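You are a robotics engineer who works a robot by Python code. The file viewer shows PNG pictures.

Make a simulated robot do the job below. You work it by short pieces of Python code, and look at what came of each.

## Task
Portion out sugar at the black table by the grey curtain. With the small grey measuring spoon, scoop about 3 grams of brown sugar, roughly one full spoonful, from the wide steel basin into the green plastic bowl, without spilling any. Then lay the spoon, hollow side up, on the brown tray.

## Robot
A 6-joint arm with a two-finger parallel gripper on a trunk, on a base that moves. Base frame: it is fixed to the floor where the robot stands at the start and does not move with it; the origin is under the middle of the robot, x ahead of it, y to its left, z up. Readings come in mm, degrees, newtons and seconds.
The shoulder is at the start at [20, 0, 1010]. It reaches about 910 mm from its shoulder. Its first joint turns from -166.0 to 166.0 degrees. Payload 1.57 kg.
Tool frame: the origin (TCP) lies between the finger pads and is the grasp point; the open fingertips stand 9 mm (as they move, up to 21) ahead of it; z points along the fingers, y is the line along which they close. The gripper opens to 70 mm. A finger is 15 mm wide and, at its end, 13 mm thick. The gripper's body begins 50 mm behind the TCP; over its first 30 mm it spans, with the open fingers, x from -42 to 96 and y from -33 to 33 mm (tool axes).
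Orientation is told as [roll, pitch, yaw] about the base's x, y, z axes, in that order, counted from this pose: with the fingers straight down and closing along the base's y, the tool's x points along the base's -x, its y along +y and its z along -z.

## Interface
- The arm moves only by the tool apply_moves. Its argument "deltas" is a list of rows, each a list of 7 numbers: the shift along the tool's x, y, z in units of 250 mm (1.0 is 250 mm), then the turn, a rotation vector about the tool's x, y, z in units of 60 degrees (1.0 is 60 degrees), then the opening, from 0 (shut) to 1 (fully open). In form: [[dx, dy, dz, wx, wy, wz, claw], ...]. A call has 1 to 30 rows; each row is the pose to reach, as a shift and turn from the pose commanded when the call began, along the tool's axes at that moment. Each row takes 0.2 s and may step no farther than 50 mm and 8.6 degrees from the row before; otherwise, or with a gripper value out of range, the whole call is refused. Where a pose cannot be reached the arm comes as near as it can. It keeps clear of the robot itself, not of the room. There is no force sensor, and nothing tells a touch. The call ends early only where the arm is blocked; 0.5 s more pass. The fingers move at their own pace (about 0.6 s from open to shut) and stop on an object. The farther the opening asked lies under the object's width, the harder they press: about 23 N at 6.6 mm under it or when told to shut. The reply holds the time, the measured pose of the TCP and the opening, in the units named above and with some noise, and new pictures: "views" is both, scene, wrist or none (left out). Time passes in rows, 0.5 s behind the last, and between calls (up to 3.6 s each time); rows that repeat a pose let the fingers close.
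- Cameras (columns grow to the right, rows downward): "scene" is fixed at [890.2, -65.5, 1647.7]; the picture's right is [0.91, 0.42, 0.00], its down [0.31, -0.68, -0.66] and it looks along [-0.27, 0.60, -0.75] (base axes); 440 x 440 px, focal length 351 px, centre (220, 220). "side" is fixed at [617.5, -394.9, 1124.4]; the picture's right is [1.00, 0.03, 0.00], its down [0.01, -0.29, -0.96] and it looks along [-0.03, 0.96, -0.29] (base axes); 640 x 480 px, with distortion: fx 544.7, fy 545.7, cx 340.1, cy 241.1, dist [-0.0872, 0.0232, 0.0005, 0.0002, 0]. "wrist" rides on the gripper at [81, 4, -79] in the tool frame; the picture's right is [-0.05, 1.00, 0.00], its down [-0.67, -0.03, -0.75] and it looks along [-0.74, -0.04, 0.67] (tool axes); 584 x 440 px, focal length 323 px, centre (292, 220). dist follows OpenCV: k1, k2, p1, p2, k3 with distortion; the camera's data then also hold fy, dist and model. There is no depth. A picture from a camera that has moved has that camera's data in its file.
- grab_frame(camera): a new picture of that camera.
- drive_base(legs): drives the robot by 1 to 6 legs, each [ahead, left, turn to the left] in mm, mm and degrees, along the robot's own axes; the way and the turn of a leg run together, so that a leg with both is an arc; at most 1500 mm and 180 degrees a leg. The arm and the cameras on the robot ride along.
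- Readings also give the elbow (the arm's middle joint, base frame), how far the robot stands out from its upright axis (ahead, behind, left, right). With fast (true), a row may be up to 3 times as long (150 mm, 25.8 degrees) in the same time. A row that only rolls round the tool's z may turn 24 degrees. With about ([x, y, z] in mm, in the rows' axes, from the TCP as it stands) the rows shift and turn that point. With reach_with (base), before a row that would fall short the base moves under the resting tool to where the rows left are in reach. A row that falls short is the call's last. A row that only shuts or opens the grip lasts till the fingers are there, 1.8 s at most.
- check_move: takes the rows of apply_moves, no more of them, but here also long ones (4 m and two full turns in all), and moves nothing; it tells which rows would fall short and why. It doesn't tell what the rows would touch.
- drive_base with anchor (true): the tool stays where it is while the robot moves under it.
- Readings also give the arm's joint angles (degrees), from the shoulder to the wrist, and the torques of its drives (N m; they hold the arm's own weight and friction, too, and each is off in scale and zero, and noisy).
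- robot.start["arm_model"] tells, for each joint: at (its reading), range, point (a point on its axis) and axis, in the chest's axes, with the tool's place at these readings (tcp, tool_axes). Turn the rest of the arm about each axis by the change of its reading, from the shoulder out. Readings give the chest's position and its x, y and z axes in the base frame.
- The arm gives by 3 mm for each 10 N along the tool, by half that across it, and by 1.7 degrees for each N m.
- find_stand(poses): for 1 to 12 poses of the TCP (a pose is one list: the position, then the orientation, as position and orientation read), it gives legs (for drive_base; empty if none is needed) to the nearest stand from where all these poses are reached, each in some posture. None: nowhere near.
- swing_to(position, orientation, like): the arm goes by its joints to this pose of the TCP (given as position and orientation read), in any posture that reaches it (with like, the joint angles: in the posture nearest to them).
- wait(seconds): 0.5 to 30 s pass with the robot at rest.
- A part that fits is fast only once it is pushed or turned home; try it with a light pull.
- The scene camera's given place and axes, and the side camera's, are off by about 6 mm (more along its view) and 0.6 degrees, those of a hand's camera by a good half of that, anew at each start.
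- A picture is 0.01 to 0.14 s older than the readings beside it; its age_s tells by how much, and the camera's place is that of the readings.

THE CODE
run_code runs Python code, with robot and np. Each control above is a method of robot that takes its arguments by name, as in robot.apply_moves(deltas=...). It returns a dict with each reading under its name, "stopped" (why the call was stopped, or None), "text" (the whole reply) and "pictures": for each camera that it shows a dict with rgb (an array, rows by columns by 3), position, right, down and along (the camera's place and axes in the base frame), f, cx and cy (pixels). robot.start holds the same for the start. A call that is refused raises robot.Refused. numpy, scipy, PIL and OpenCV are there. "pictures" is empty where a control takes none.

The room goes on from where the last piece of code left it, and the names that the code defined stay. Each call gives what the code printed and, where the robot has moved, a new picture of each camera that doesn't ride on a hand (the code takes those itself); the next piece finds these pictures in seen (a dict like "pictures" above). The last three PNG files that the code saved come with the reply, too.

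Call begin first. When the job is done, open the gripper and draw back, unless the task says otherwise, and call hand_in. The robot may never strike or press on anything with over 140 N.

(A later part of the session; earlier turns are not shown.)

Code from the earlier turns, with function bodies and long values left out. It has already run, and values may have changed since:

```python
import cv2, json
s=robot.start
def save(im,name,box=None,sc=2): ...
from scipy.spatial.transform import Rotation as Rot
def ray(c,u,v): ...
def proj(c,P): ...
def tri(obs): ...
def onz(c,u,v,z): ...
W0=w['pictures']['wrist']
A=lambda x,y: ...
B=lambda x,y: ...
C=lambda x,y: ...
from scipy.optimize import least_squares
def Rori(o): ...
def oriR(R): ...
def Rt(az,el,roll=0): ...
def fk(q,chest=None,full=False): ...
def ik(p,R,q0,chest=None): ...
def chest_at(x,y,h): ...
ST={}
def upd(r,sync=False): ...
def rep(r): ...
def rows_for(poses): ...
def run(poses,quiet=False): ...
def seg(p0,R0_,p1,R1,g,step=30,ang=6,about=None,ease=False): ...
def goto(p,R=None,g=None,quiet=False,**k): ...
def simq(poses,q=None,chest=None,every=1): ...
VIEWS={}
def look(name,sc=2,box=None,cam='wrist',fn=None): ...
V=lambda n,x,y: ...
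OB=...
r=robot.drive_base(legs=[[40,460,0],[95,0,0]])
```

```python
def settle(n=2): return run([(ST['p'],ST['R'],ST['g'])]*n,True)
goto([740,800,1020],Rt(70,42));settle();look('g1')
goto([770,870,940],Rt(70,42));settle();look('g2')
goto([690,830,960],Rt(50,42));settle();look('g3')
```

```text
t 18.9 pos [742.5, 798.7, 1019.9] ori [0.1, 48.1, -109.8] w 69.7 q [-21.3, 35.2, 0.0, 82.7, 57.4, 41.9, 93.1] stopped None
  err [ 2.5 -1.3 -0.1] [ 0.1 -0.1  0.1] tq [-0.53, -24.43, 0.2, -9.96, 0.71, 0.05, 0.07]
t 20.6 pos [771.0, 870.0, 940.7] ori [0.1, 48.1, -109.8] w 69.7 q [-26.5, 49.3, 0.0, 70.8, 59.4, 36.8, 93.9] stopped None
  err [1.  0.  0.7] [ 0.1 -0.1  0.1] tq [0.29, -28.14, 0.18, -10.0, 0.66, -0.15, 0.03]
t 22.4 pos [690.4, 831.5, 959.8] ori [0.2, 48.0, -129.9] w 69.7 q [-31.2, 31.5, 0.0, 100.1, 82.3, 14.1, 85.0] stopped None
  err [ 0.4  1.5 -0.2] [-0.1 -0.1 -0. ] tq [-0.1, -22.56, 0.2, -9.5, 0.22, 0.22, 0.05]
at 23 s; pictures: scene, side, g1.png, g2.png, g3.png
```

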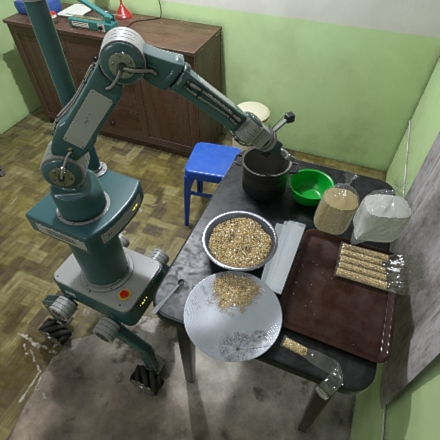

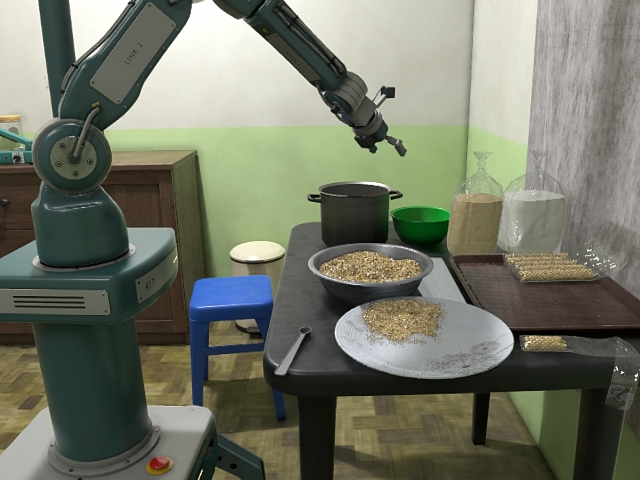

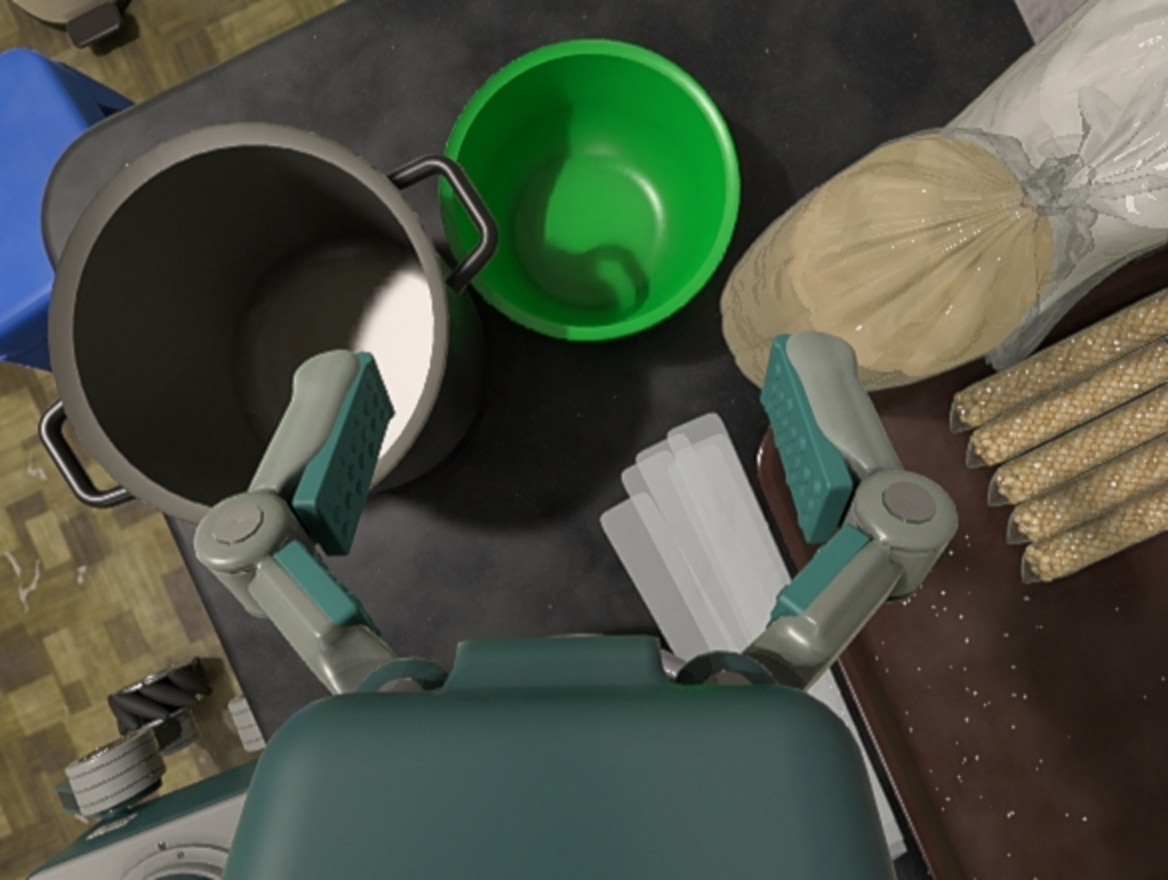

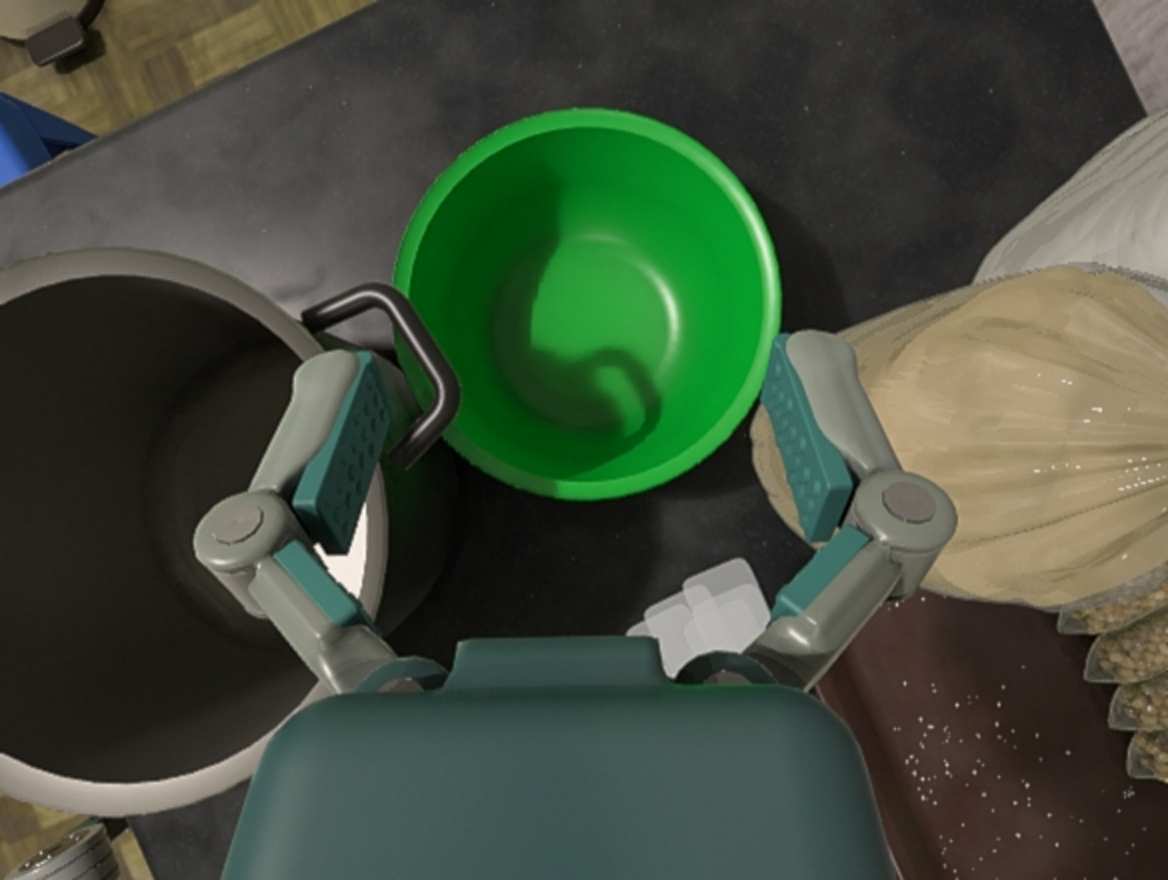

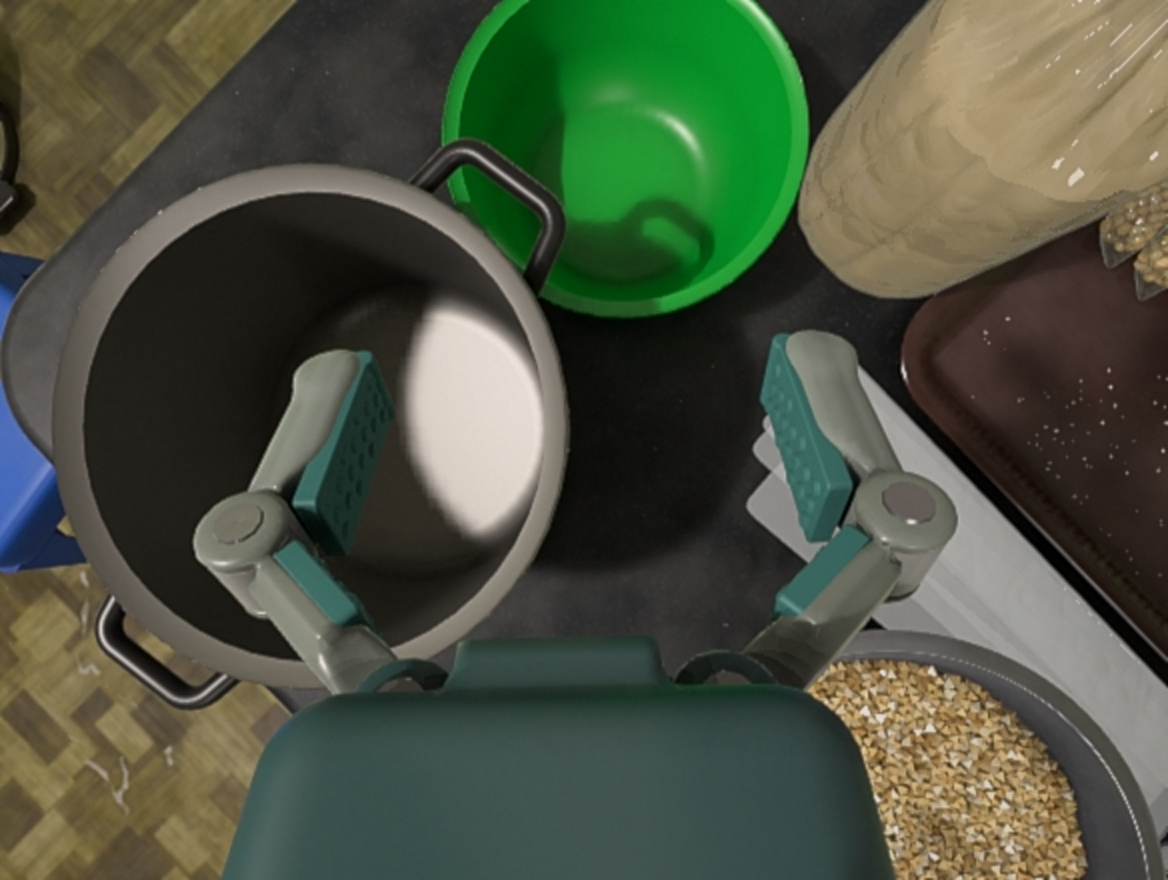

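```python
goto([645,530,960],Rt(75,42));settle();look('b1')
goto([630,535,880],Rt(75,42));settle();look('b2')
goto([675,525,880],Rt(75,42));settle();look('b3')
```

```text
t 26.2 pos [648.3, 528.0, 960.6] ori [0.2, 47.9, -105.0] w 69.7 q [8.0, 24.2, 0.0, 112.5, 62.1, 56.6, 54.3] stopped None
  err [ 3.3 -2.   0.6] [-0.1 -0.1 -0.1] tq [0.01, -18.57, 0.32, -8.44, 0.76, 0.63, 0.02]
t 27.8 pos [631.6, 535.0, 879.4] ori [0.2, 47.9, -105.0] w 69.7 q [7.4, 31.9, 0.0, 117.3, 70.9, 51.3, 40.3] stopped None
  err [ 1.6  0.  -0.6] [-0.1 -0.1 -0.1] tq [-0.34, -20.25, 0.14, -6.81, 0.4, 0.76, 0.11]
t 29.2 pos [676.3, 523.4, 880.2] ori [0.1, 47.9, -105.0] w 69.7 q [8.1, 36.7, 0.0, 107.9, 67.0, 53.3, 45.6] stopped None
  err [ 1.3 -1.6  0.2] [-0.1 -0.  -0.1] tq [-0.11, -22.23, 0.18, -7.08, 0.64, 0.69, -0.02]
at 30 s; pictures: scene, side, b1.png, b2.png, b3.png
```

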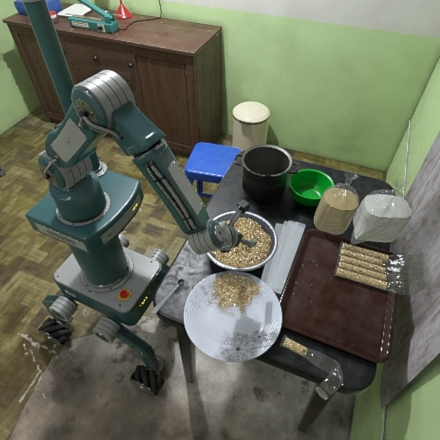

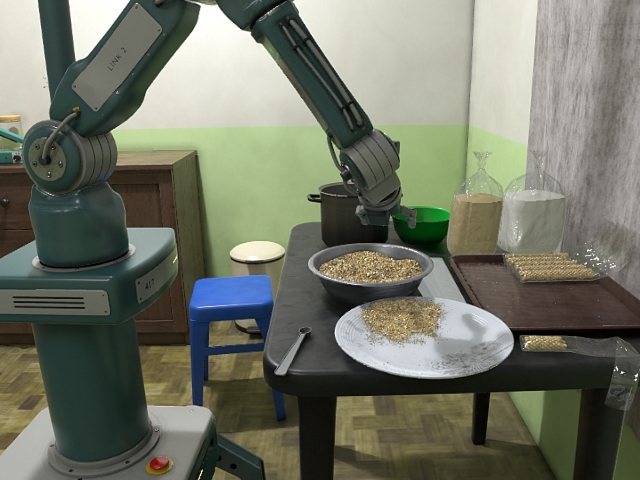

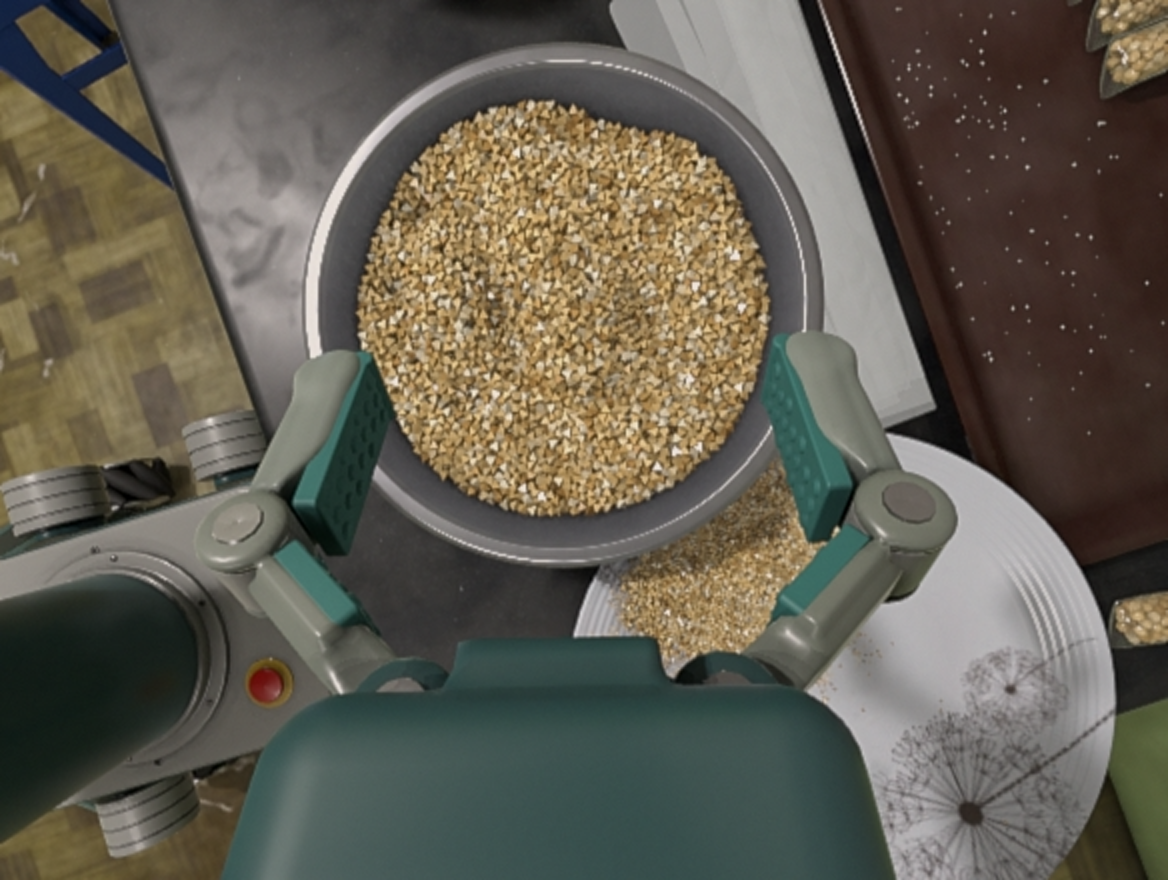

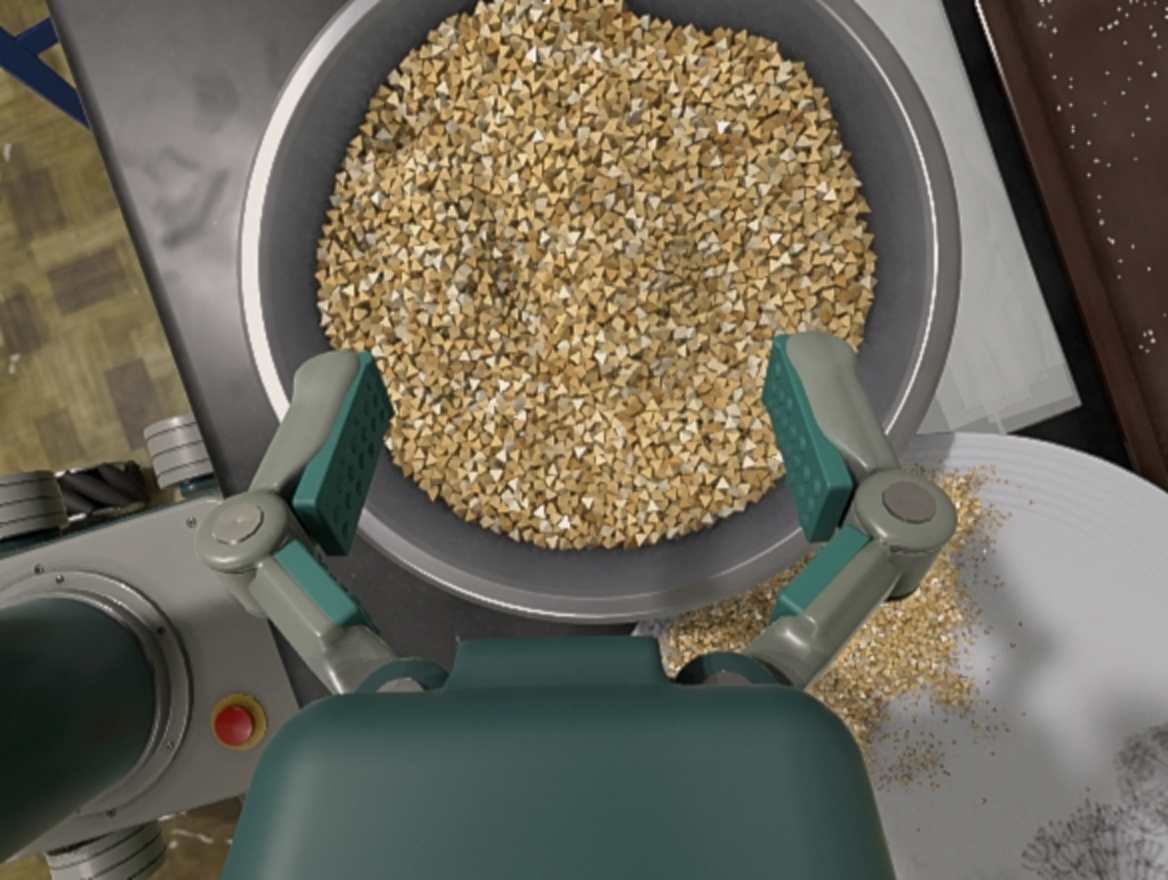

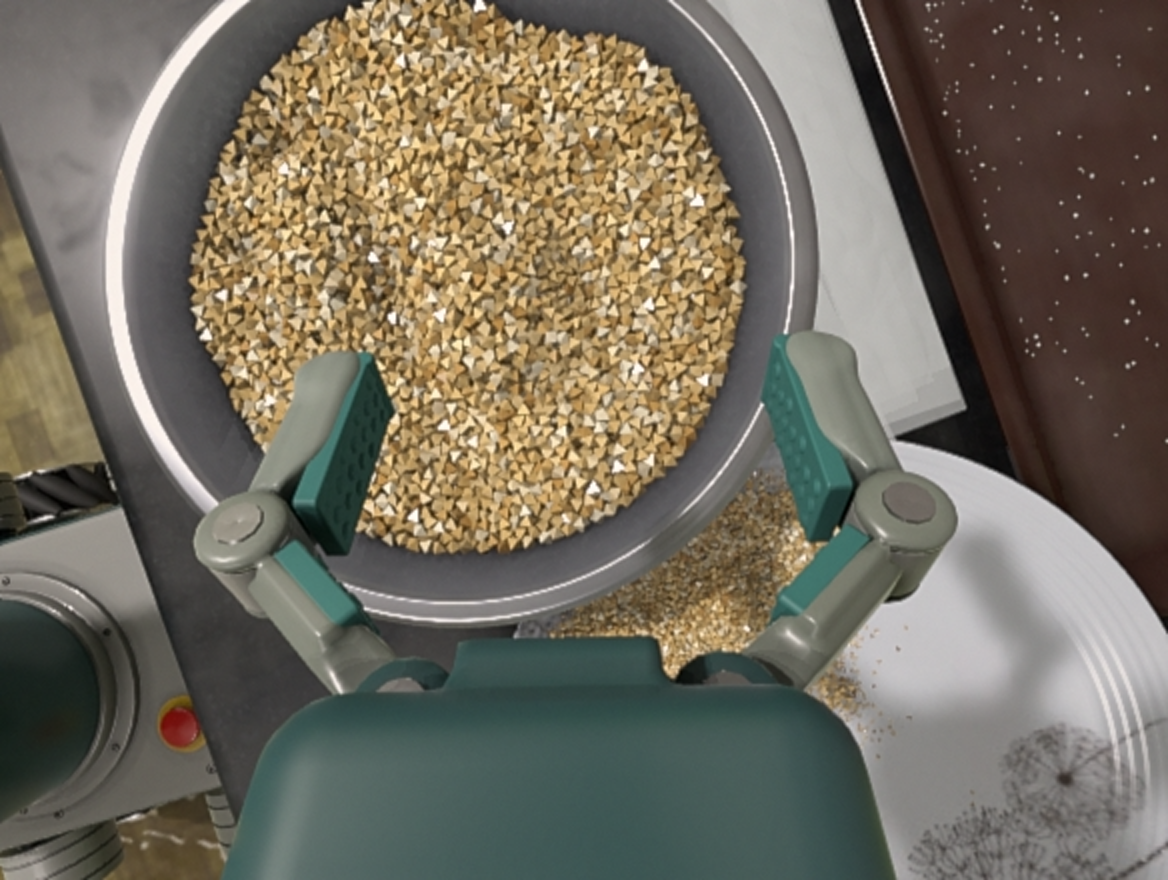

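```python
def fitcirc(obs,x0):
    def f(x):
        return [np.linalg.norm(onz(*V(*o),x[2])[:2]-x[:2])-x[3] for o in obs]
    r=least_squares(f,x0);return r.x,np.abs(r.fun).max()
print('basin',fitcirc([('b1',303,305),('b1',565,42),('b1',824,305),('b1',565,567),('b2',237,265),('b2',961,262),('b2',600,624),('b3',105,262),('b3',818,262),('b3',460,626)],[650,580,780,120]))
print('green',fitcirc([('g1',592,39),('g1',741,190),('g1',590,341),('g1',440,195),('g2',590,108),('g2',782,300),('g2',588,501),('g2',393,280),('g3',809,130),('g3',625,317),('g3',442,125)],[790,915,790,80]))
print('pot',fitcirc([('g1',245,122),('g1',49,325),('g1',448,320),('g2',105,247),('g2',110,815),('g2',388,530),('g3',310,164),('g3',569,425),('g3',53,425),('g3',310,688)],[625,890,856,100]))
print('pothandle',tri([V('g1',440,162),V('g2',383,293),V('g3',468,149)]),tri([V('g1',490,238),V('g2',450,395),V('g3',556,215)]))
def warp(c,X,Y,Z):
    uv=proj(c,np.stack([X.ravel(),Y.ravel(),np.broadcast_to(Z,X.shape).ravel()],1)).astype(np.float32)-0.5
    return cv2.remap(cv2.cvtColor(c['rgb'],cv2.COLOR_RGB2GRAY).astype(np.float32),uv[:,0].reshape(X.shape),uv[:,1].reshape(X.shape),cv2.INTER_LINEAR)
def sweep(pairs,xs,ys,zs,sig=5):
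    X,Y=np.meshgrid(xs,ys);S=[]
    G=lambda a:cv2.GaussianBlur(a,(0,0),sig)
    for z in zs:
        t=0
        for a,b in pairs:
            a=warp(VIEWS[a],X,Y,z);b=warp(VIEWS[b],X,Y,z);a=a-G(a);b=b-G(b)
            t=t+G(a*b)/np.sqrt(G(a*a)*G(b*b)+1e-3)
        S.append(t/len(pairs))
    S=np.array(S);return zs[S.argmax(0)],S.max(0)
xs=np.arange(540,770,1.);ys=np.arange(460,700,1.)
H,Q=sweep([('b2','b3')],xs,ys,np.arange(735,810,.5))
print(Q[60:180,60:180].mean())
print('     ',' '.join('%4d'%x for x in xs[10::12]))
for j in range(len(ys)-10,0,-12): print(int(ys[j]),' ',' '.join('%4d'%H[j,i] if Q[j,i]>.55 else '   .' for i in range(10,len(xs),12)))
```

```text
basin (array([647.2, 587.7, 776.4, 121. ]), np.float64(1.382021540954895))
green (array([783. , 917.8, 794.2,  78.8]), np.float64(1.31058226498142))
pot (array([619. , 895.1, 862.9,  86.9]), np.float64(1.2125410323582457))
pothandle (array([721.6, 933.6, 849.7]), [0.8, 0.4, 0.5]) (array([729.2, 895.7, 847.3]), [0.5, 0.1, 0.4])
0.16043456
       550  562  574  586  598  610  622  634  646  658  670  682  694  706  718  730  742  754  766
690      .  780  781  781    .  809  809  804  799  794  789  783  777  770  765  759  754  748  743
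678      .  784  788  789  790    .    .    .  809  809  806  800  793  787  782  776  770  766  760
666    784  786  787  788  794    .    .    .    .    .    .  809  809  804  798  793  788  783  778
654    785  785  786  794    .    .    .    .    .    .    .    .    .    .  809  809  805  800  795
642    784  784    .    .    .    .    .    .    .    .    .    .    .    .    .    .    .  809  809
630    782  788    .    .    .    .    .    .    .    .    .    .    .    .    .    .    .  770  770
618    782    .    .    .    .    .    .    .    .    .    .    .    .    .    .    .    .  772  772
606    787    .    .    .    .    .    .    .    .    .    .    .    .    .    .    .    .  774  773
594      .    .    .    .    .    .    .    .    .    .    .    .    .    .    .    .    .  775  774
582      .    .    .    .    .    .    .    .    .    .    .    .    .    .    .    .    .  776  775
570      .    .    .    .    .    .    .    .    .    .    .    .    .    .    .    .    .  777  777
558      .    .    .    .    .    .    .    .    .    .    .    .    .    .    .    .  762  778  777
546      .    .    .    .    .    .    .    .    .    .    .    .    .    .    .    .  762  779  778
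534      .    .    .    .    .    .    .    .    .    .    .    .    .    .    .    .  757  779  778
522      .    .    .    .    .    .    .    .    .    .    .    .    .    .    .    .    .    .    .
510      .    .    .    .    .    .    .    .    .    .    .    .    .    .  785  783    .    .    .
498      .    .    .    .    .    .    .    .    .    .    .    .    .    .    .    .    .    .    .
486      .    .    .  744    .    .    .    .  785  800  797  793    .    .    .    .    .    .    .
474      .  735  743  738    .    .    .    .    .    .    .    .    .    .    .    .    .    .    .
462      .    .  735  735  739    .    .    .    .    .    .    .    .    .    .    .    .    .    .
at 30 s; pictures: none, as the robot has not moved
```

```python
sift=cv2.SIFT_create(contrastThreshold=0.02)
def feats(n):
    g=cv2.resize(cv2.cvtColor(VIEWS[n]['rgb'],cv2.COLOR_RGB2GRAY),None,fx=2,fy=2,interpolation=cv2.INTER_CUBIC)
    k,d=sift.detectAndCompute(g,None);return (np.array([p.pt for p in k])+.5)/2,d
def match(a,b,ratio=.75):
    pa,da=feats(a);pb,db=feats(b)
    m=[x for x,y in cv2.BFMatcher().knnMatch(da,db,k=2) if x.distance<ratio*y.distance]
    return np.array([np.r_[pa[x.queryIdx],pb[x.trainIdx]] for x in m])
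M=match('b2','b3');print(len(M))
pts=[]
for m in M:
    if np.hypot(*(m[:2]-m[2:]))<3: continue
    P,e=tri([(VIEWS['b2'],*m[:2]),(VIEWS['b3'],*m[2:])]);pts.append(np.r_[P,e[0]])
pts=np.array(pts);ins=(np.hypot(pts[:,0]-647,pts[:,1]-588)<100)&(pts[:,3]<3)
print(len(pts),ins.sum(),np.median(pts[ins,3]));print(pts[ins][::max(1,ins.sum()//30)])
X,Y=np.meshgrid(xs,ys[::-1])
save(np.hstack([warp(VIEWS[n],X,Y,765) for n in('b2','b3')]).astype(np.uint8),'a.png',None,3)
```

```text
2100
1951 1643 1.0
[[555.8 624.4 762.1   0.9]
 [569.6 634.  759.8   1.1]
 [583.7 647.1 760.9   0.8]
 [592.8 641.4 763.1   1. ]
 [601.5 641.4 762.    0.8]
 [590.4 581.7 761.7   1. ]
 [614.5 635.  759.5   1. ]
 [622.6 634.3 760.2   0.9]
 [636.2 649.1 767.7   1. ]
 [637.9 636.7 767.2   1.1]
 [605.9 520.6 757.    1. ]
 [613.4 529.7 755.5   0.9]
 [665.1 679.  764.8   1.1]
 [659.8 647.8 767.8   1. ]
 [660.6 635.4 772.1   1. ]
 [668.2 646.1 766.8   1. ]
 [675.8 656.3 761.3   1. ]
 [645.8 547.7 760.8   1. ]
 [661.2 579.7 765.    1. ]
 [647.  517.6 760.3   1.1]
 [656.9 536.4 760.7   1. ]
 [664.7 540.3 758.5   1.1]
 [689.6 602.6 757.5   1.2]
 [689.4 586.9 754.1   1. ]
 [687.9 563.1 751.9   1.1]
 [709.3 631.2 777.6   1.4]
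 [690.1 543.6 757.6   1. ]
 [720.1 630.5 764.    1.1]
 [726.3 627.5 766.1   1. ]
 [732.3 621.8 769.7   1. ]
 [728.7 546.8 756.8   1. ]]
at 30 s; pictures: a.png
```

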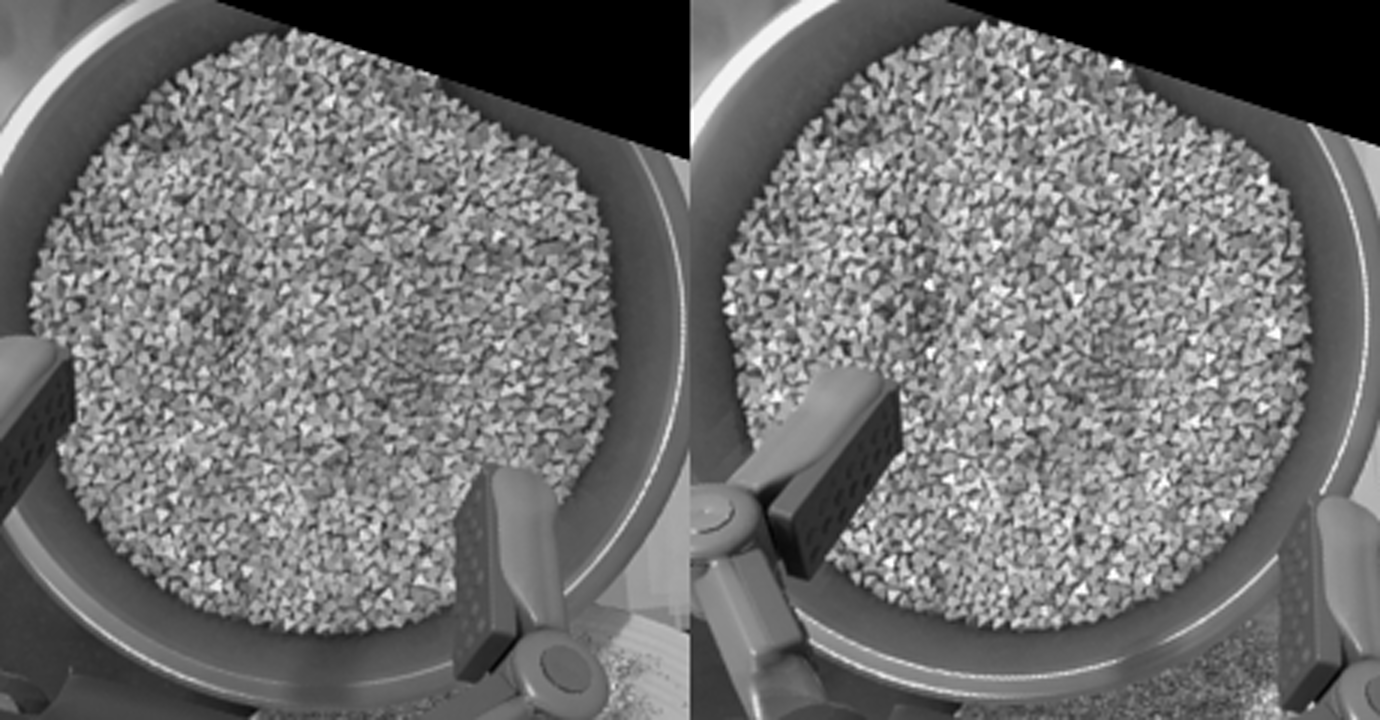

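```python
def camlook(n,target,R,dist):
    # place the camera so that target lies a bit above the picture's centre
    d=R@(Rot.from_euler('y',10,degrees=True).as_matrix()@np.array([-.744,-.04,.667]))
    p=np.array(target)-d*dist-R@np.array([81,4,-79.])
    assert p[2]>865,p
    goto(p,R,quiet=True);settle();print(n,p,ST['q']);look(n,fn='tmp.png')
T=[647,588,762]
camlook('c1',T,Rt(75,75),250)
camlook('c2',T,Rt(120,70),250)
camlook('c3',T,Rt(120,45),250)
camlook('c4',T,Rt(35,70),250)
camlook('c5',T,Rt(75,42,30),260)
camlook('c6',T,Rt(75,42,-30),260)
camlook('c7',T,Rt(75,25),260)
goto([860,470,920],Rt(50,42));settle();look('t1')
goto([800,480,900],Rt(40,42));settle();look('t2')
```

```text
c1 [663.2 625.4 894.5] [-13.9  31.6 101.6  20.   41.2 104.4]
c2 [637.9 615.8 897.5] [-11.5  33.7  98.3  22.7  56.8  57.3]
c3 [667.9 563.9 896.9] [ 0.9 44.9 86.  38.2 79.  40.9]
c4 [673.9 599.5 897.5] [-13.   27.8 109.1  17.8  25.2 142.9]
c5 [677.9 528.7 894.6] [  7.3  35.  107.5  66.   53.6  78.3]
c6 [602.4 553.3 899.4] [  5.3  26.4 123.2  72.7  50.2  10.2]
c7 [632.5 509.  886.9] [ 14.7  37.7 116.   78.4  67.5  28.6]
t 50.0 pos [861.7, 469.7, 920.7] ori [0.0, 48.1, -130.1] w 69.7 q [8.6, 49.3, 0.0, 74.5, 62.2, 46.1, 79.7] stopped None
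  err [ 1.7 -0.3  0.7] [ 0.1 -0.1 -0.1] tq [-0.06, -27.69, 0.15, -9.51, 0.74, 0.15, 0.05]
t 51.7 pos [801.2, 481.4, 899.6] ori [0.0, 48.0, -140.1] w 69.7 q [6.9, 40.3, 0.0, 96.0, 80.2, 33.5, 66.1] stopped None
  err [ 1.2  1.4 -0.4] [ 0.  -0.  -0.1] tq [-0.14, -24.6, 0.24, -8.6, 0.51, 0.41, 0.02]
at 52 s; pictures: scene, side, tmp.png, t1.png, t2.png
```

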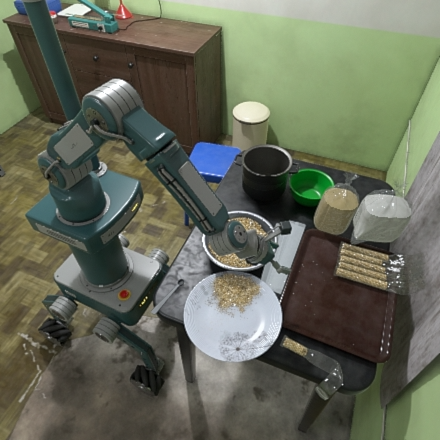

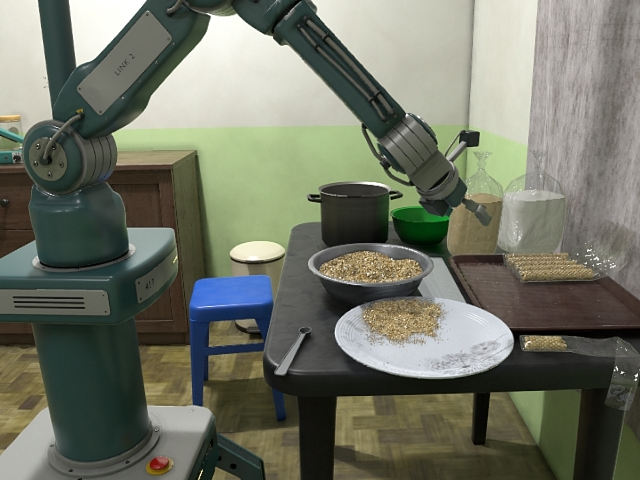

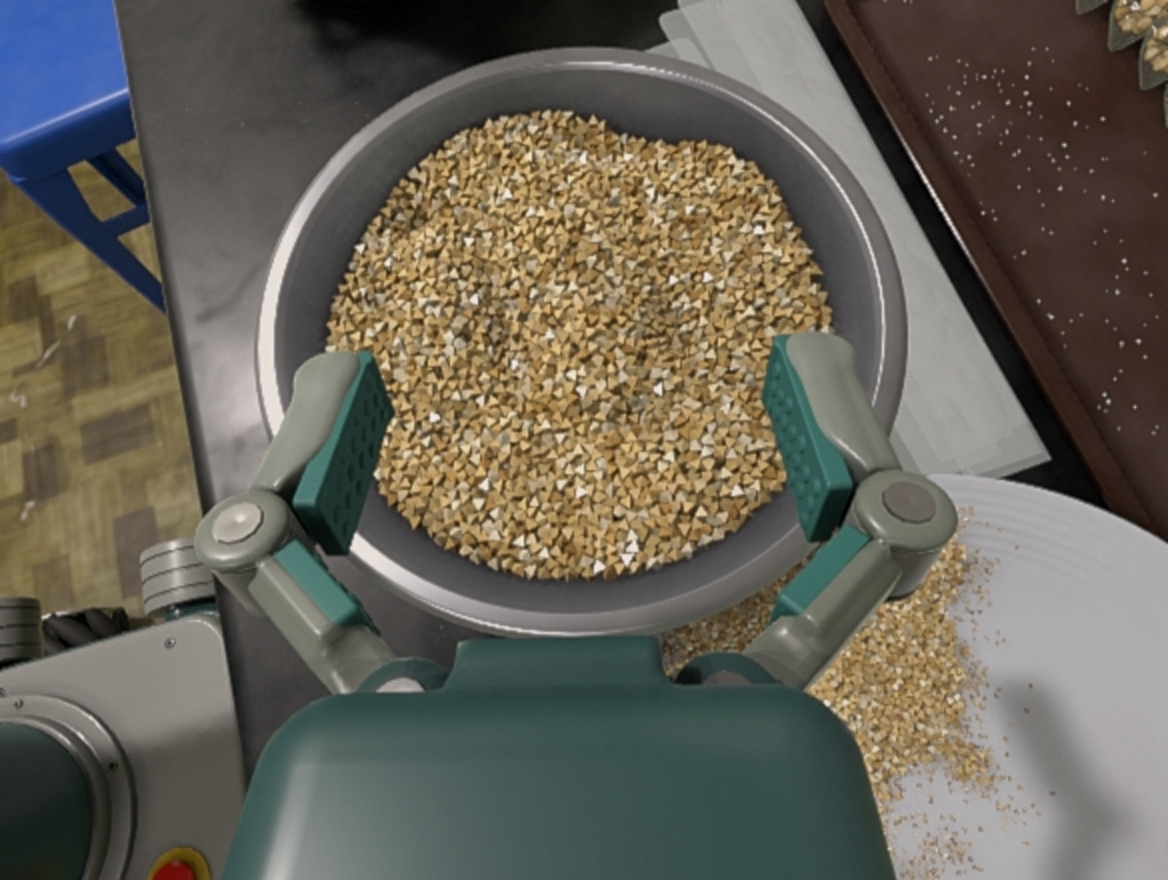

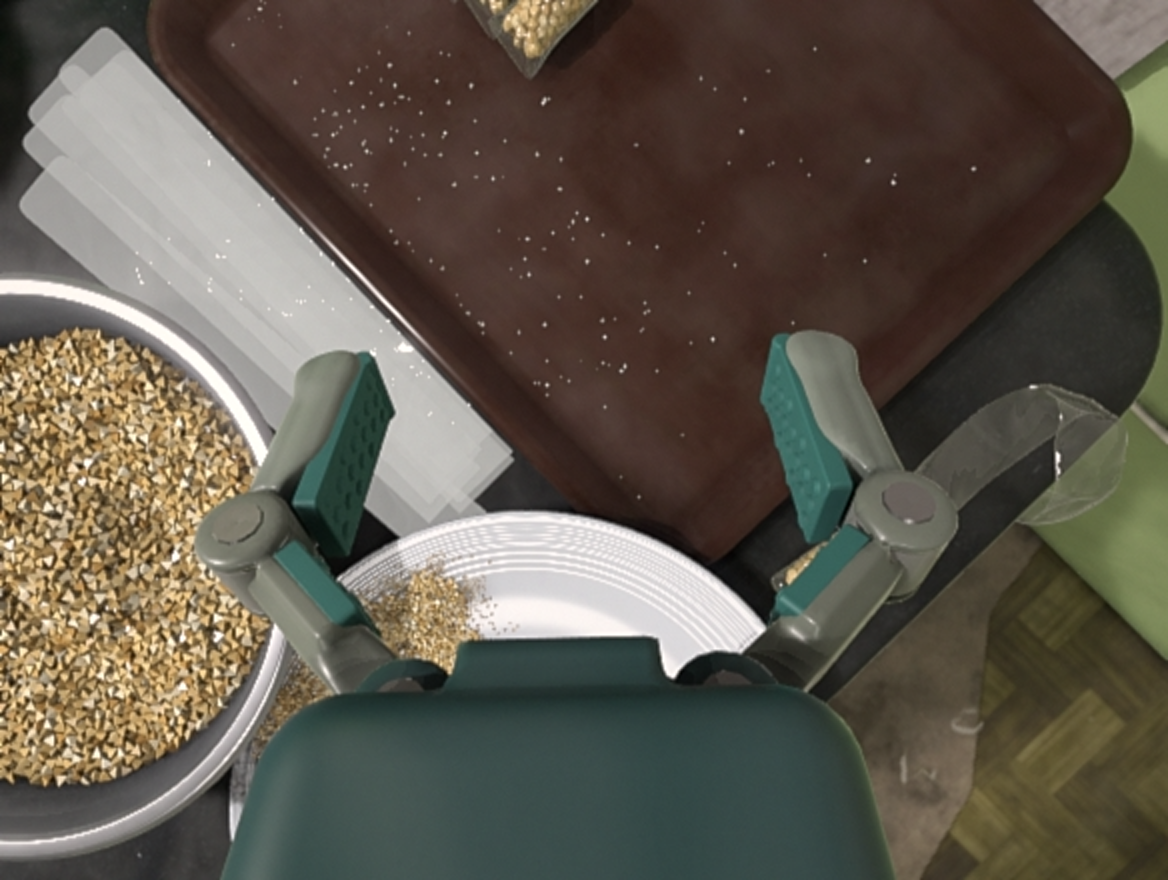

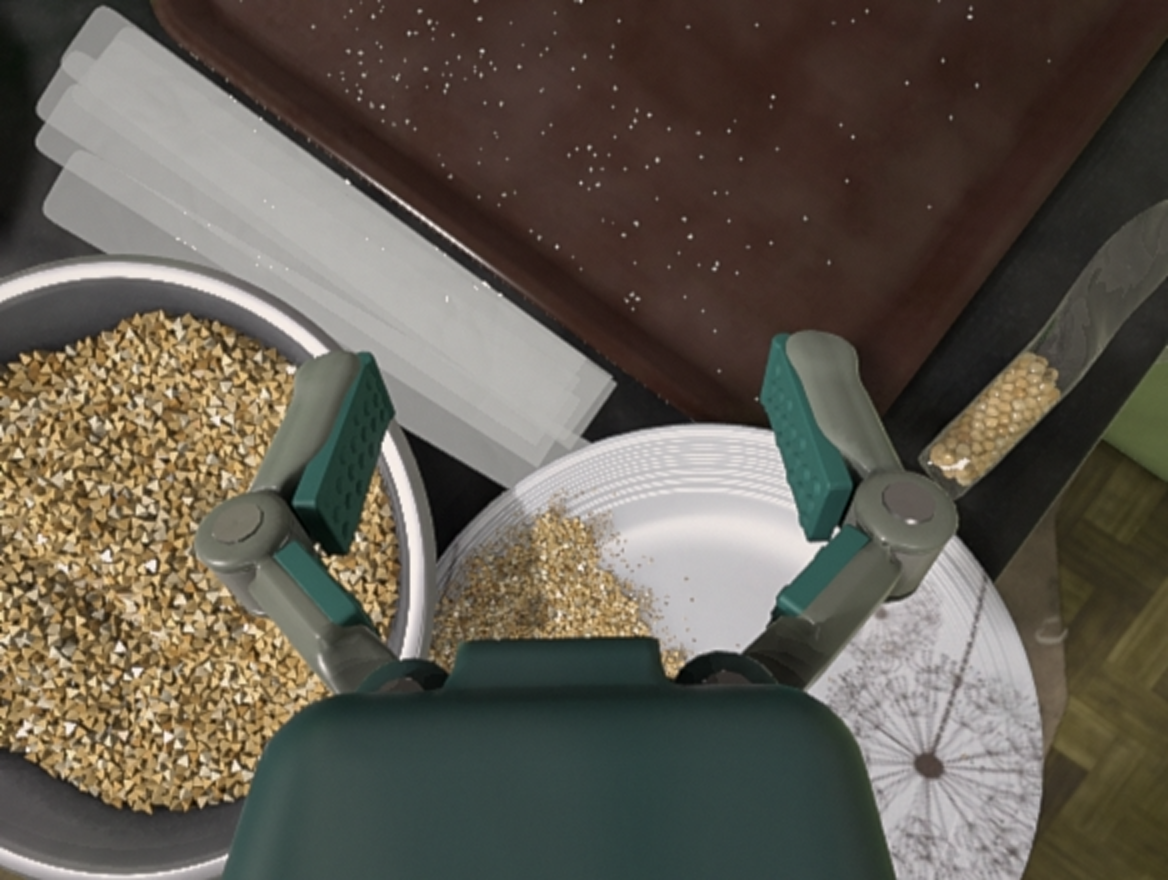

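```python
import itertools,time
names=['b1','b2','b3','c1','c2','c3','c4','c5','c6','c7','t1','t2','g1','g2','g3']
FE={n:feats(n) for n in names}
def CR(c):
    U,_,Vt=np.linalg.svd(np.stack([c['right'],c['down'],c['along']],1));return U@Vt
def dirs(uv): return np.c_[(uv[:,0]-292)/323.3,(uv[:,1]-220)/323.3,np.ones(len(uv))]
def epi(Ra,ta,Rb,tb,da,db):
    b=tb-ta;b=b/np.linalg.norm(b);a=da@Ra.T;c=db@Rb.T
    n1=np.cross(b,a);n2=np.cross(b,c)
    return 323.3*(n1*c).sum(1)/np.sqrt(((n1@Rb)[:,:2]**2).sum(1)+((n2@Ra)[:,:2]**2).sum(1))
PAIRS={}
rng=np.random.default_rng(0)
def mkpairs(names,old=()):
  for a,b in itertools.combinations(names,2):
    if (a,b) in PAIRS: continue
    (pa,da),(pb,db)=FE[a],FE[b]
    m=[x for x,y in cv2.BFMatcher().knnMatch(da,db,k=2) if x.distance<.72*y.distance]
    if len(m)<10: continue
    m=np.array([np.r_[pa[x.queryIdx],pb[x.trainIdx]] for x in m]);m=m[np.hypot(*(m[:,:2]-m[:,2:]).T)>4]
    if len(m)<10: continue
    e=epi(CR(VIEWS[a]),VIEWS[a]['position'],CR(VIEWS[b]),VIEWS[b]['position'],dirs(m[:,:2]),dirs(m[:,2:]))
    m=m[np.abs(e)<7]
    if len(m)>=15: PAIRS[a,b]=m
mkpairs(names)
print({k:len(v) for k,v in PAIRS.items()})
def campose(n,mount,d=np.zeros(6)):
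    c=VIEWS[n];tR=c['tR']
    R=Rot.from_rotvec(np.radians(tR@mount[3:]+d[3:])).as_matrix()@CR(c)
    return R,c['position']+tR@mount[:3]+d[:3]
def BA(names):
    sub={k:v[rng.permutation(len(v))[:80]] for k,v in PAIRS.items() if k[0] in names and k[1] in names}
    sub={k:(dirs(v[:,:2]),dirs(v[:,2:])) for k,v in sub.items()}
    def f(x):
        cp={n:campose(n,x[:6],x[6+6*i:12+6*i]) for i,n in enumerate(names)}
        e=np.concatenate([epi(*cp[a],*cp[b],*v) for (a,b),v in sub.items()])/.4
        e=np.sign(e)*np.sqrt(np.log1p(e*e))
        return np.r_[e,x[:3]/3,x[3:6]/.35,(x[6:].reshape(-1,6)/[.6,.6,.6,.1,.1,.1]).ravel()]
    r=least_squares(f,np.zeros(6+6*len(names)),max_nfev=40)
    cov=np.linalg.inv(r.jac.T@r.jac)
    print('mount',np.round(r.x[:6],2).tolist(),'+-',np.round(np.sqrt(np.diag(cov))[:6],2).tolist(),'med',np.median(np.abs(r.fun)))
    return r.x
t0=time.time();x=BA(names);print(time.time()-t0)
print(x[6:].reshape(-1,6))
MOUNT=x[:6]
CAL={}
def setcal(n,mount,d=np.zeros(6)):
    R,t=campose(n,mount,d);c=dict(VIEWS[n]);c.update(position=t,right=R[:,0],down=R[:,1],along=R[:,2]);CAL[n]=c
for i,n in enumerate(names): setcal(n,MOUNT,x[6+6*i:12+6*i])
```

```text
{('b1', 'b2'): 1479, ('b1', 'b3'): 1283, ('b1', 'c1'): 128, ('b1', 'c2'): 135, ('b1', 'c3'): 1156, ('b1', 'c4'): 267, ('b1', 'c5'): 446, ('b1', 'c6'): 346, ('b1', 'c7'): 642, ('b1', 't1'): 23, ('b1', 't2'): 259, ('b1', 'g1'): 48, ('b1', 'g3'): 55, ('b2', 'b3'): 1735, ('b2', 'c1'): 97, ('b2', 'c2'): 112, ('b2', 'c3'): 1232, ('b2', 'c4'): 226, ('b2', 'c5'): 488, ('b2', 'c6'): 575, ('b2', 'c7'): 1192, ('b2', 't2'): 121, ('b2', 'g1'): 25, ('b2', 'g3'): 21, ('b3', 'c1'): 112, ('b3', 'c2'): 62, ('b3', 'c3'): 1296, ('b3', 'c4'): 331, ('b3', 'c5'): 1283, ('b3', 'c6'): 159, ('b3', 'c7'): 804, ('b3', 't1'): 68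, ('b3', 't2'): 343, ('b3', 'g1'): 15, ('b3', 'g3'): 16, ('c1', 'c2'): 574, ('c1', 'c3'): 325, ('c1', 'c4'): 796, ('c1', 'c5'): 40, ('c1', 'c6'): 27, ('c1', 'c7'): 17, ('c1', 't2'): 24, ('c1', 'g3'): 113, ('c2', 'c3'): 273, ('c2', 'c4'): 160, ('c2', 'c6'): 188, ('c2', 'c7'): 26, ('c2', 'g3'): 28, ('c3', 'c4'): 782, ('c3', 'c5'): 434, ('c3', 'c6'): 283, ('c3', 'c7'): 341, ('c3', 't1'): 25, ('c3', 't2'): 85, ('c3', 'g1'): 28, ('c3', 'g3'): 16, ('c4', 'c5'): 287, ('c4', 'c6'): 22, ('c4', 'c7'): 56, ('c4', 't1'): 44, ('c4', 't2'): 83, ('c4', 'g1'): 23, ('c4', 'g3'): 66, ('c5', 'c6'): 32, ('c5', 'c7'): 363, ('c5', 't1'): 191, ('c5', 't2'): 540, ('c6', 'c7'): 247, ('c7', 't1'): 22, ('c7', 't2'): 50, ('c7', 'g1'): 31, ('c7', 'g3'): 30, ('t1', 't2'): 790, ('t2', 'g1'): 23, ('g1', 'g2'): 54, ('g1', 'g3'): 99, ('g2', 'g3'): 15}
mount [-0.57, 1.79, -0.93, 0.05, -0.09, -0.04] +- [0.53, 0.39, 0.6, 0.06, 0.05, 0.06] med 0.2514301304253025
16.576545000076294
[[ 0.4  0.1 -0.6 -0.  -0.1  0.1]
 [-0.5  1.   0.1  0.   0.  -0. ]
 [-1.2 -0.8 -0.4 -0.   0.  -0.1]
 [-0.1 -0.5  0.2 -0.   0.  -0. ]
 [ 0.2  0.3 -0.6  0.  -0.   0. ]
 [-0.1  0.2  0.  -0.  -0.   0.1]
 [-0.3  0.4  0.9 -0.  -0.   0. ]
 [ 0.4 -0.2 -0.2 -0.  -0.   0. ]
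 [ 0.2 -0.   0.1 -0.1  0.  -0. ]
 [-0.1 -0.7  0.7 -0.   0.1 -0. ]
 [-0.2  0.7 -0.   0.1 -0.   0. ]
 [ 0.7 -0.1 -0.3  0.1 -0.1 -0.1]
 [ 0.1  0.1 -0.6 -0.   0.   0. ]
 [ 0.8  0.2  0.4  0.1 -0.1 -0. ]
 [-0.2 -0.5  0.3  0.   0.  -0.1]]
at 52 s; pictures: none, as the robot has not moved
```

```python
pts=[]
for (a,b),m in PAIRS.items():
    if np.linalg.norm(CAL[a]['position']-CAL[b]['position'])<45: continue
    for mm in m[:600]:
        P,e=tri([(CAL[a],*mm[:2]),(CAL[b],*mm[2:])])
        if e[0]<.4: pts.append(P)
pts=np.array(pts);print(len(pts))
print('     ',' '.join('%4d'%x for x in range(560,745,12)))
def hmap(x,y,r=6):
    k=np.hypot(pts[:,0]-x,pts[:,1]-y)<r;k&=pts[:,2]>700
    return np.median(pts[k,2]) if k.sum()>2 else np.nan
for y in range(684,490,-12): print(y,' ',' '.join('%4.0f'%hmap(x,y) for x in range(560,745,12)))
k=(pts[:,0]>830)&(pts[:,1]>420)&(pts[:,1]<640)&(pts[:,2]>700);print('tray',k.sum(),np.percentile(pts[k,2],[10,25,50,75,90]))
V=lambda n,x,y:(CAL[n],x/2,y/2)
print('basin',fitcirc([('b1',303,305),('b1',565,42),('b1',824,305),('b1',565,567),('b2',237,265),('b2',961,262),('b2',600,624),('b3',105,262),('b3',818,262),('b3',460,626),('c7',255,345),('c7',908,335),('c7',580,47)],[650,580,780,120]))
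print('green',fitcirc([('g1',592,39),('g1',741,190),('g1',590,341),('g1',440,195),('g2',590,108),('g2',782,300),('g2',588,501),('g2',393,280),('g3',809,130),('g3',625,317),('g3',442,125)],[790,915,790,80]))
print('pot',fitcirc([('g1',245,122),('g1',49,325),('g1',448,320),('g2',105,247),('g2',110,815),('g2',388,530),('g3',310,164),('g3',569,425),('g3',53,425),('g3',310,688)],[625,890,856,100]))
print('pothandle',tri([V('g1',440,162),V('g2',383,293),V('g3',468,149)]),tri([V('g1',490,238),V('g2',450,395),V('g3',556,215)]))
for o in [('t1',712,560),('t1',1125,160),('t1',160,50),('t1',530,75),('t1',690,520),('t1',1070,132),('t1',205,42)]: print(o,onz(*V(*o),735))
for o in [('g1',722,310),('g1',760,385),('g2',752,440),('g3',798,205),('g3',880,297)]: print('bagbase',o,onz(*V(*o),735))
for o in [('g1',800,270),('g1',830,200),('g1',900,140),('g1',1055,250),('g1',960,355),('g1',860,345)]: print('bagtop',o,onz(*V(*o),865))
```

```text
16217
       560  572  584  596  608  620  632  644  656  668  680  692  704  716  728  740
684    nan  nan  nan  nan  nan  768  768  769  767  766  763  nan  nan  nan  nan  nan
672    nan  nan  nan  766  767  768  769  769  768  765  763  759  nan  nan  nan  nan
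660    nan  nan  764  760  765  766  768  769  768  765  762  759  757  761  nan  nan
648    nan  763  763  761  762  764  768  771  769  769  763  762  761  762  764  nan
636    762  762  764  765  763  762  767  771  773  770  764  763  763  763  767  767
624    763  759  764  767  764  762  767  772  775  772  766  764  763  764  768  768
612    764  763  766  768  763  758  767  771  773  771  766  764  763  764  767  769
600    764  763  766  768  763  756  766  771  771  768  766  762  763  763  767  766
588    761  761  763  765  762  756  765  771  770  766  761  758  762  764  766  767
576    760  762  763  761  760  756  768  773  771  767  nan  757  761  764  765  762
564    760  762  759  757  759  757  766  771  770  765  758  755  759  763  763  763
552    760  763  759  759  760  759  763  769  769  762  760  757  758  760  762  762
540    761  762  761  761  761  759  760  762  763  763  761  759  758  758  759  760
528    nan  762  761  761  759  757  759  762  763  765  765  nan  761  761  761  nan
516    nan  761  761  760  759  757  758  762  763  765  766  764  763  762  nan  nan
504    nan  nan  760  762  760  759  759  761  763  764  nan  763  763  nan  nan  nan
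492    nan  nan  nan  nan  762  760  761  761  761  763  762  nan  nan  nan  nan  nan
tray 39 [723.7 724.1 724.4 732.4 754.5]
basin (array([648.3, 585.1, 780.3, 119.2]), np.float64(0.7218995879920556))
green (array([784.9, 917.2, 789.2,  80.2]), np.float64(0.6312027444885899))
pot (array([617.8, 893.9, 858.8,  88.6]), np.float64(0.6755176214423528))
pothandle (array([722.4, 933.7, 844.8]), [1.0, 0.5, 0.7]) (array([730.2, 894.8, 842.6]), [0.6, 0.3, 0.4])
('t1', 712, 560) [859.8 388.8 735. ]
('t1', 1125, 160) [1116.8  399.2  735. ]
('t1', 160, 50) [828.2 741.2 735. ]
('t1', 530, 75) [948.2 611.2 735. ]
('t1', 690, 520) [864.6 409.  735. ]
('t1', 1070, 132) [1107.8  424.9  735. ]
('t1', 205, 42) [846.6 728.9 735. ]
bagbase ('g1', 722, 310) [839.2 837.4 735. ]
bagbase ('g1', 760, 385) [843.5 786.2 735. ]
bagbase ('g2', 752, 440) [838.2 835.8 735. ]
bagbase ('g3', 798, 205) [844.2 847.1 735. ]
bagbase ('g3', 880, 297) [843.4 783.6 735. ]
bagtop ('g1', 800, 270) [844.3 825.2 865. ]
bagtop ('g1', 830, 200) [866.2 847.2 865. ]
bagtop ('g1', 900, 140) [901.3 859.1 865. ]
bagtop ('g1', 1055, 250) [941.5 793.8 865. ]
bagtop ('g1', 960, 355) [890.9 768.6 865. ]
bagtop ('g1', 860, 345) [855.4 787.5 865. ]
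at 52 s; pictures: none, as the robot has not moved
```

```python
P=seg(ST['p'],ST['R'],np.array([560,340,900.]),Rt(77.6,35),1)
simq(P,every=4)
run(P,True)
goto([524,340,800],Rt(77.6,35));settle();look('s1')
goto([570,330,810],Rt(77.6,35),g=0.5,quiet=True);settle(4);look('s2');print(ST['w'])
goto([470,352,800],Rt(77.6,35),g=0.17,quiet=True);settle(4);look('s3');print(ST['w'])
```

```text
0 [776. 466. 900.] [ 9.5 38.7 99.8 80.2 37.8 60.7] 0.0
4 [680. 410. 900.] [ 21.   34.6 109.5  71.4  54.5  46. ] 0.0
8 [584. 354. 900.] [ 32.8  33.4 113.8  56.4  68.8  34. ] 0.0
9 [560. 340. 900.] [ 35.7  33.4 114.2  52.2  71.9  31.1] 0.0
t 56.5 pos [525.3, 337.6, 801.4] ori [-0.1, 55.1, -102.5] w 69.7 q [38.7, 44.6, 0.0, 117.3, 54.4, 64.4, 17.9] stopped None
  err [ 1.3 -2.4  1.4] [ 0.1  0.  -0. ] tq [-0.73, -21.05, 0.17, -4.41, 0.19, 1.1, 0.1]
35.0
11.7
at 61 s; pictures: scene, side, s1.png, s2.png, s3.png
```

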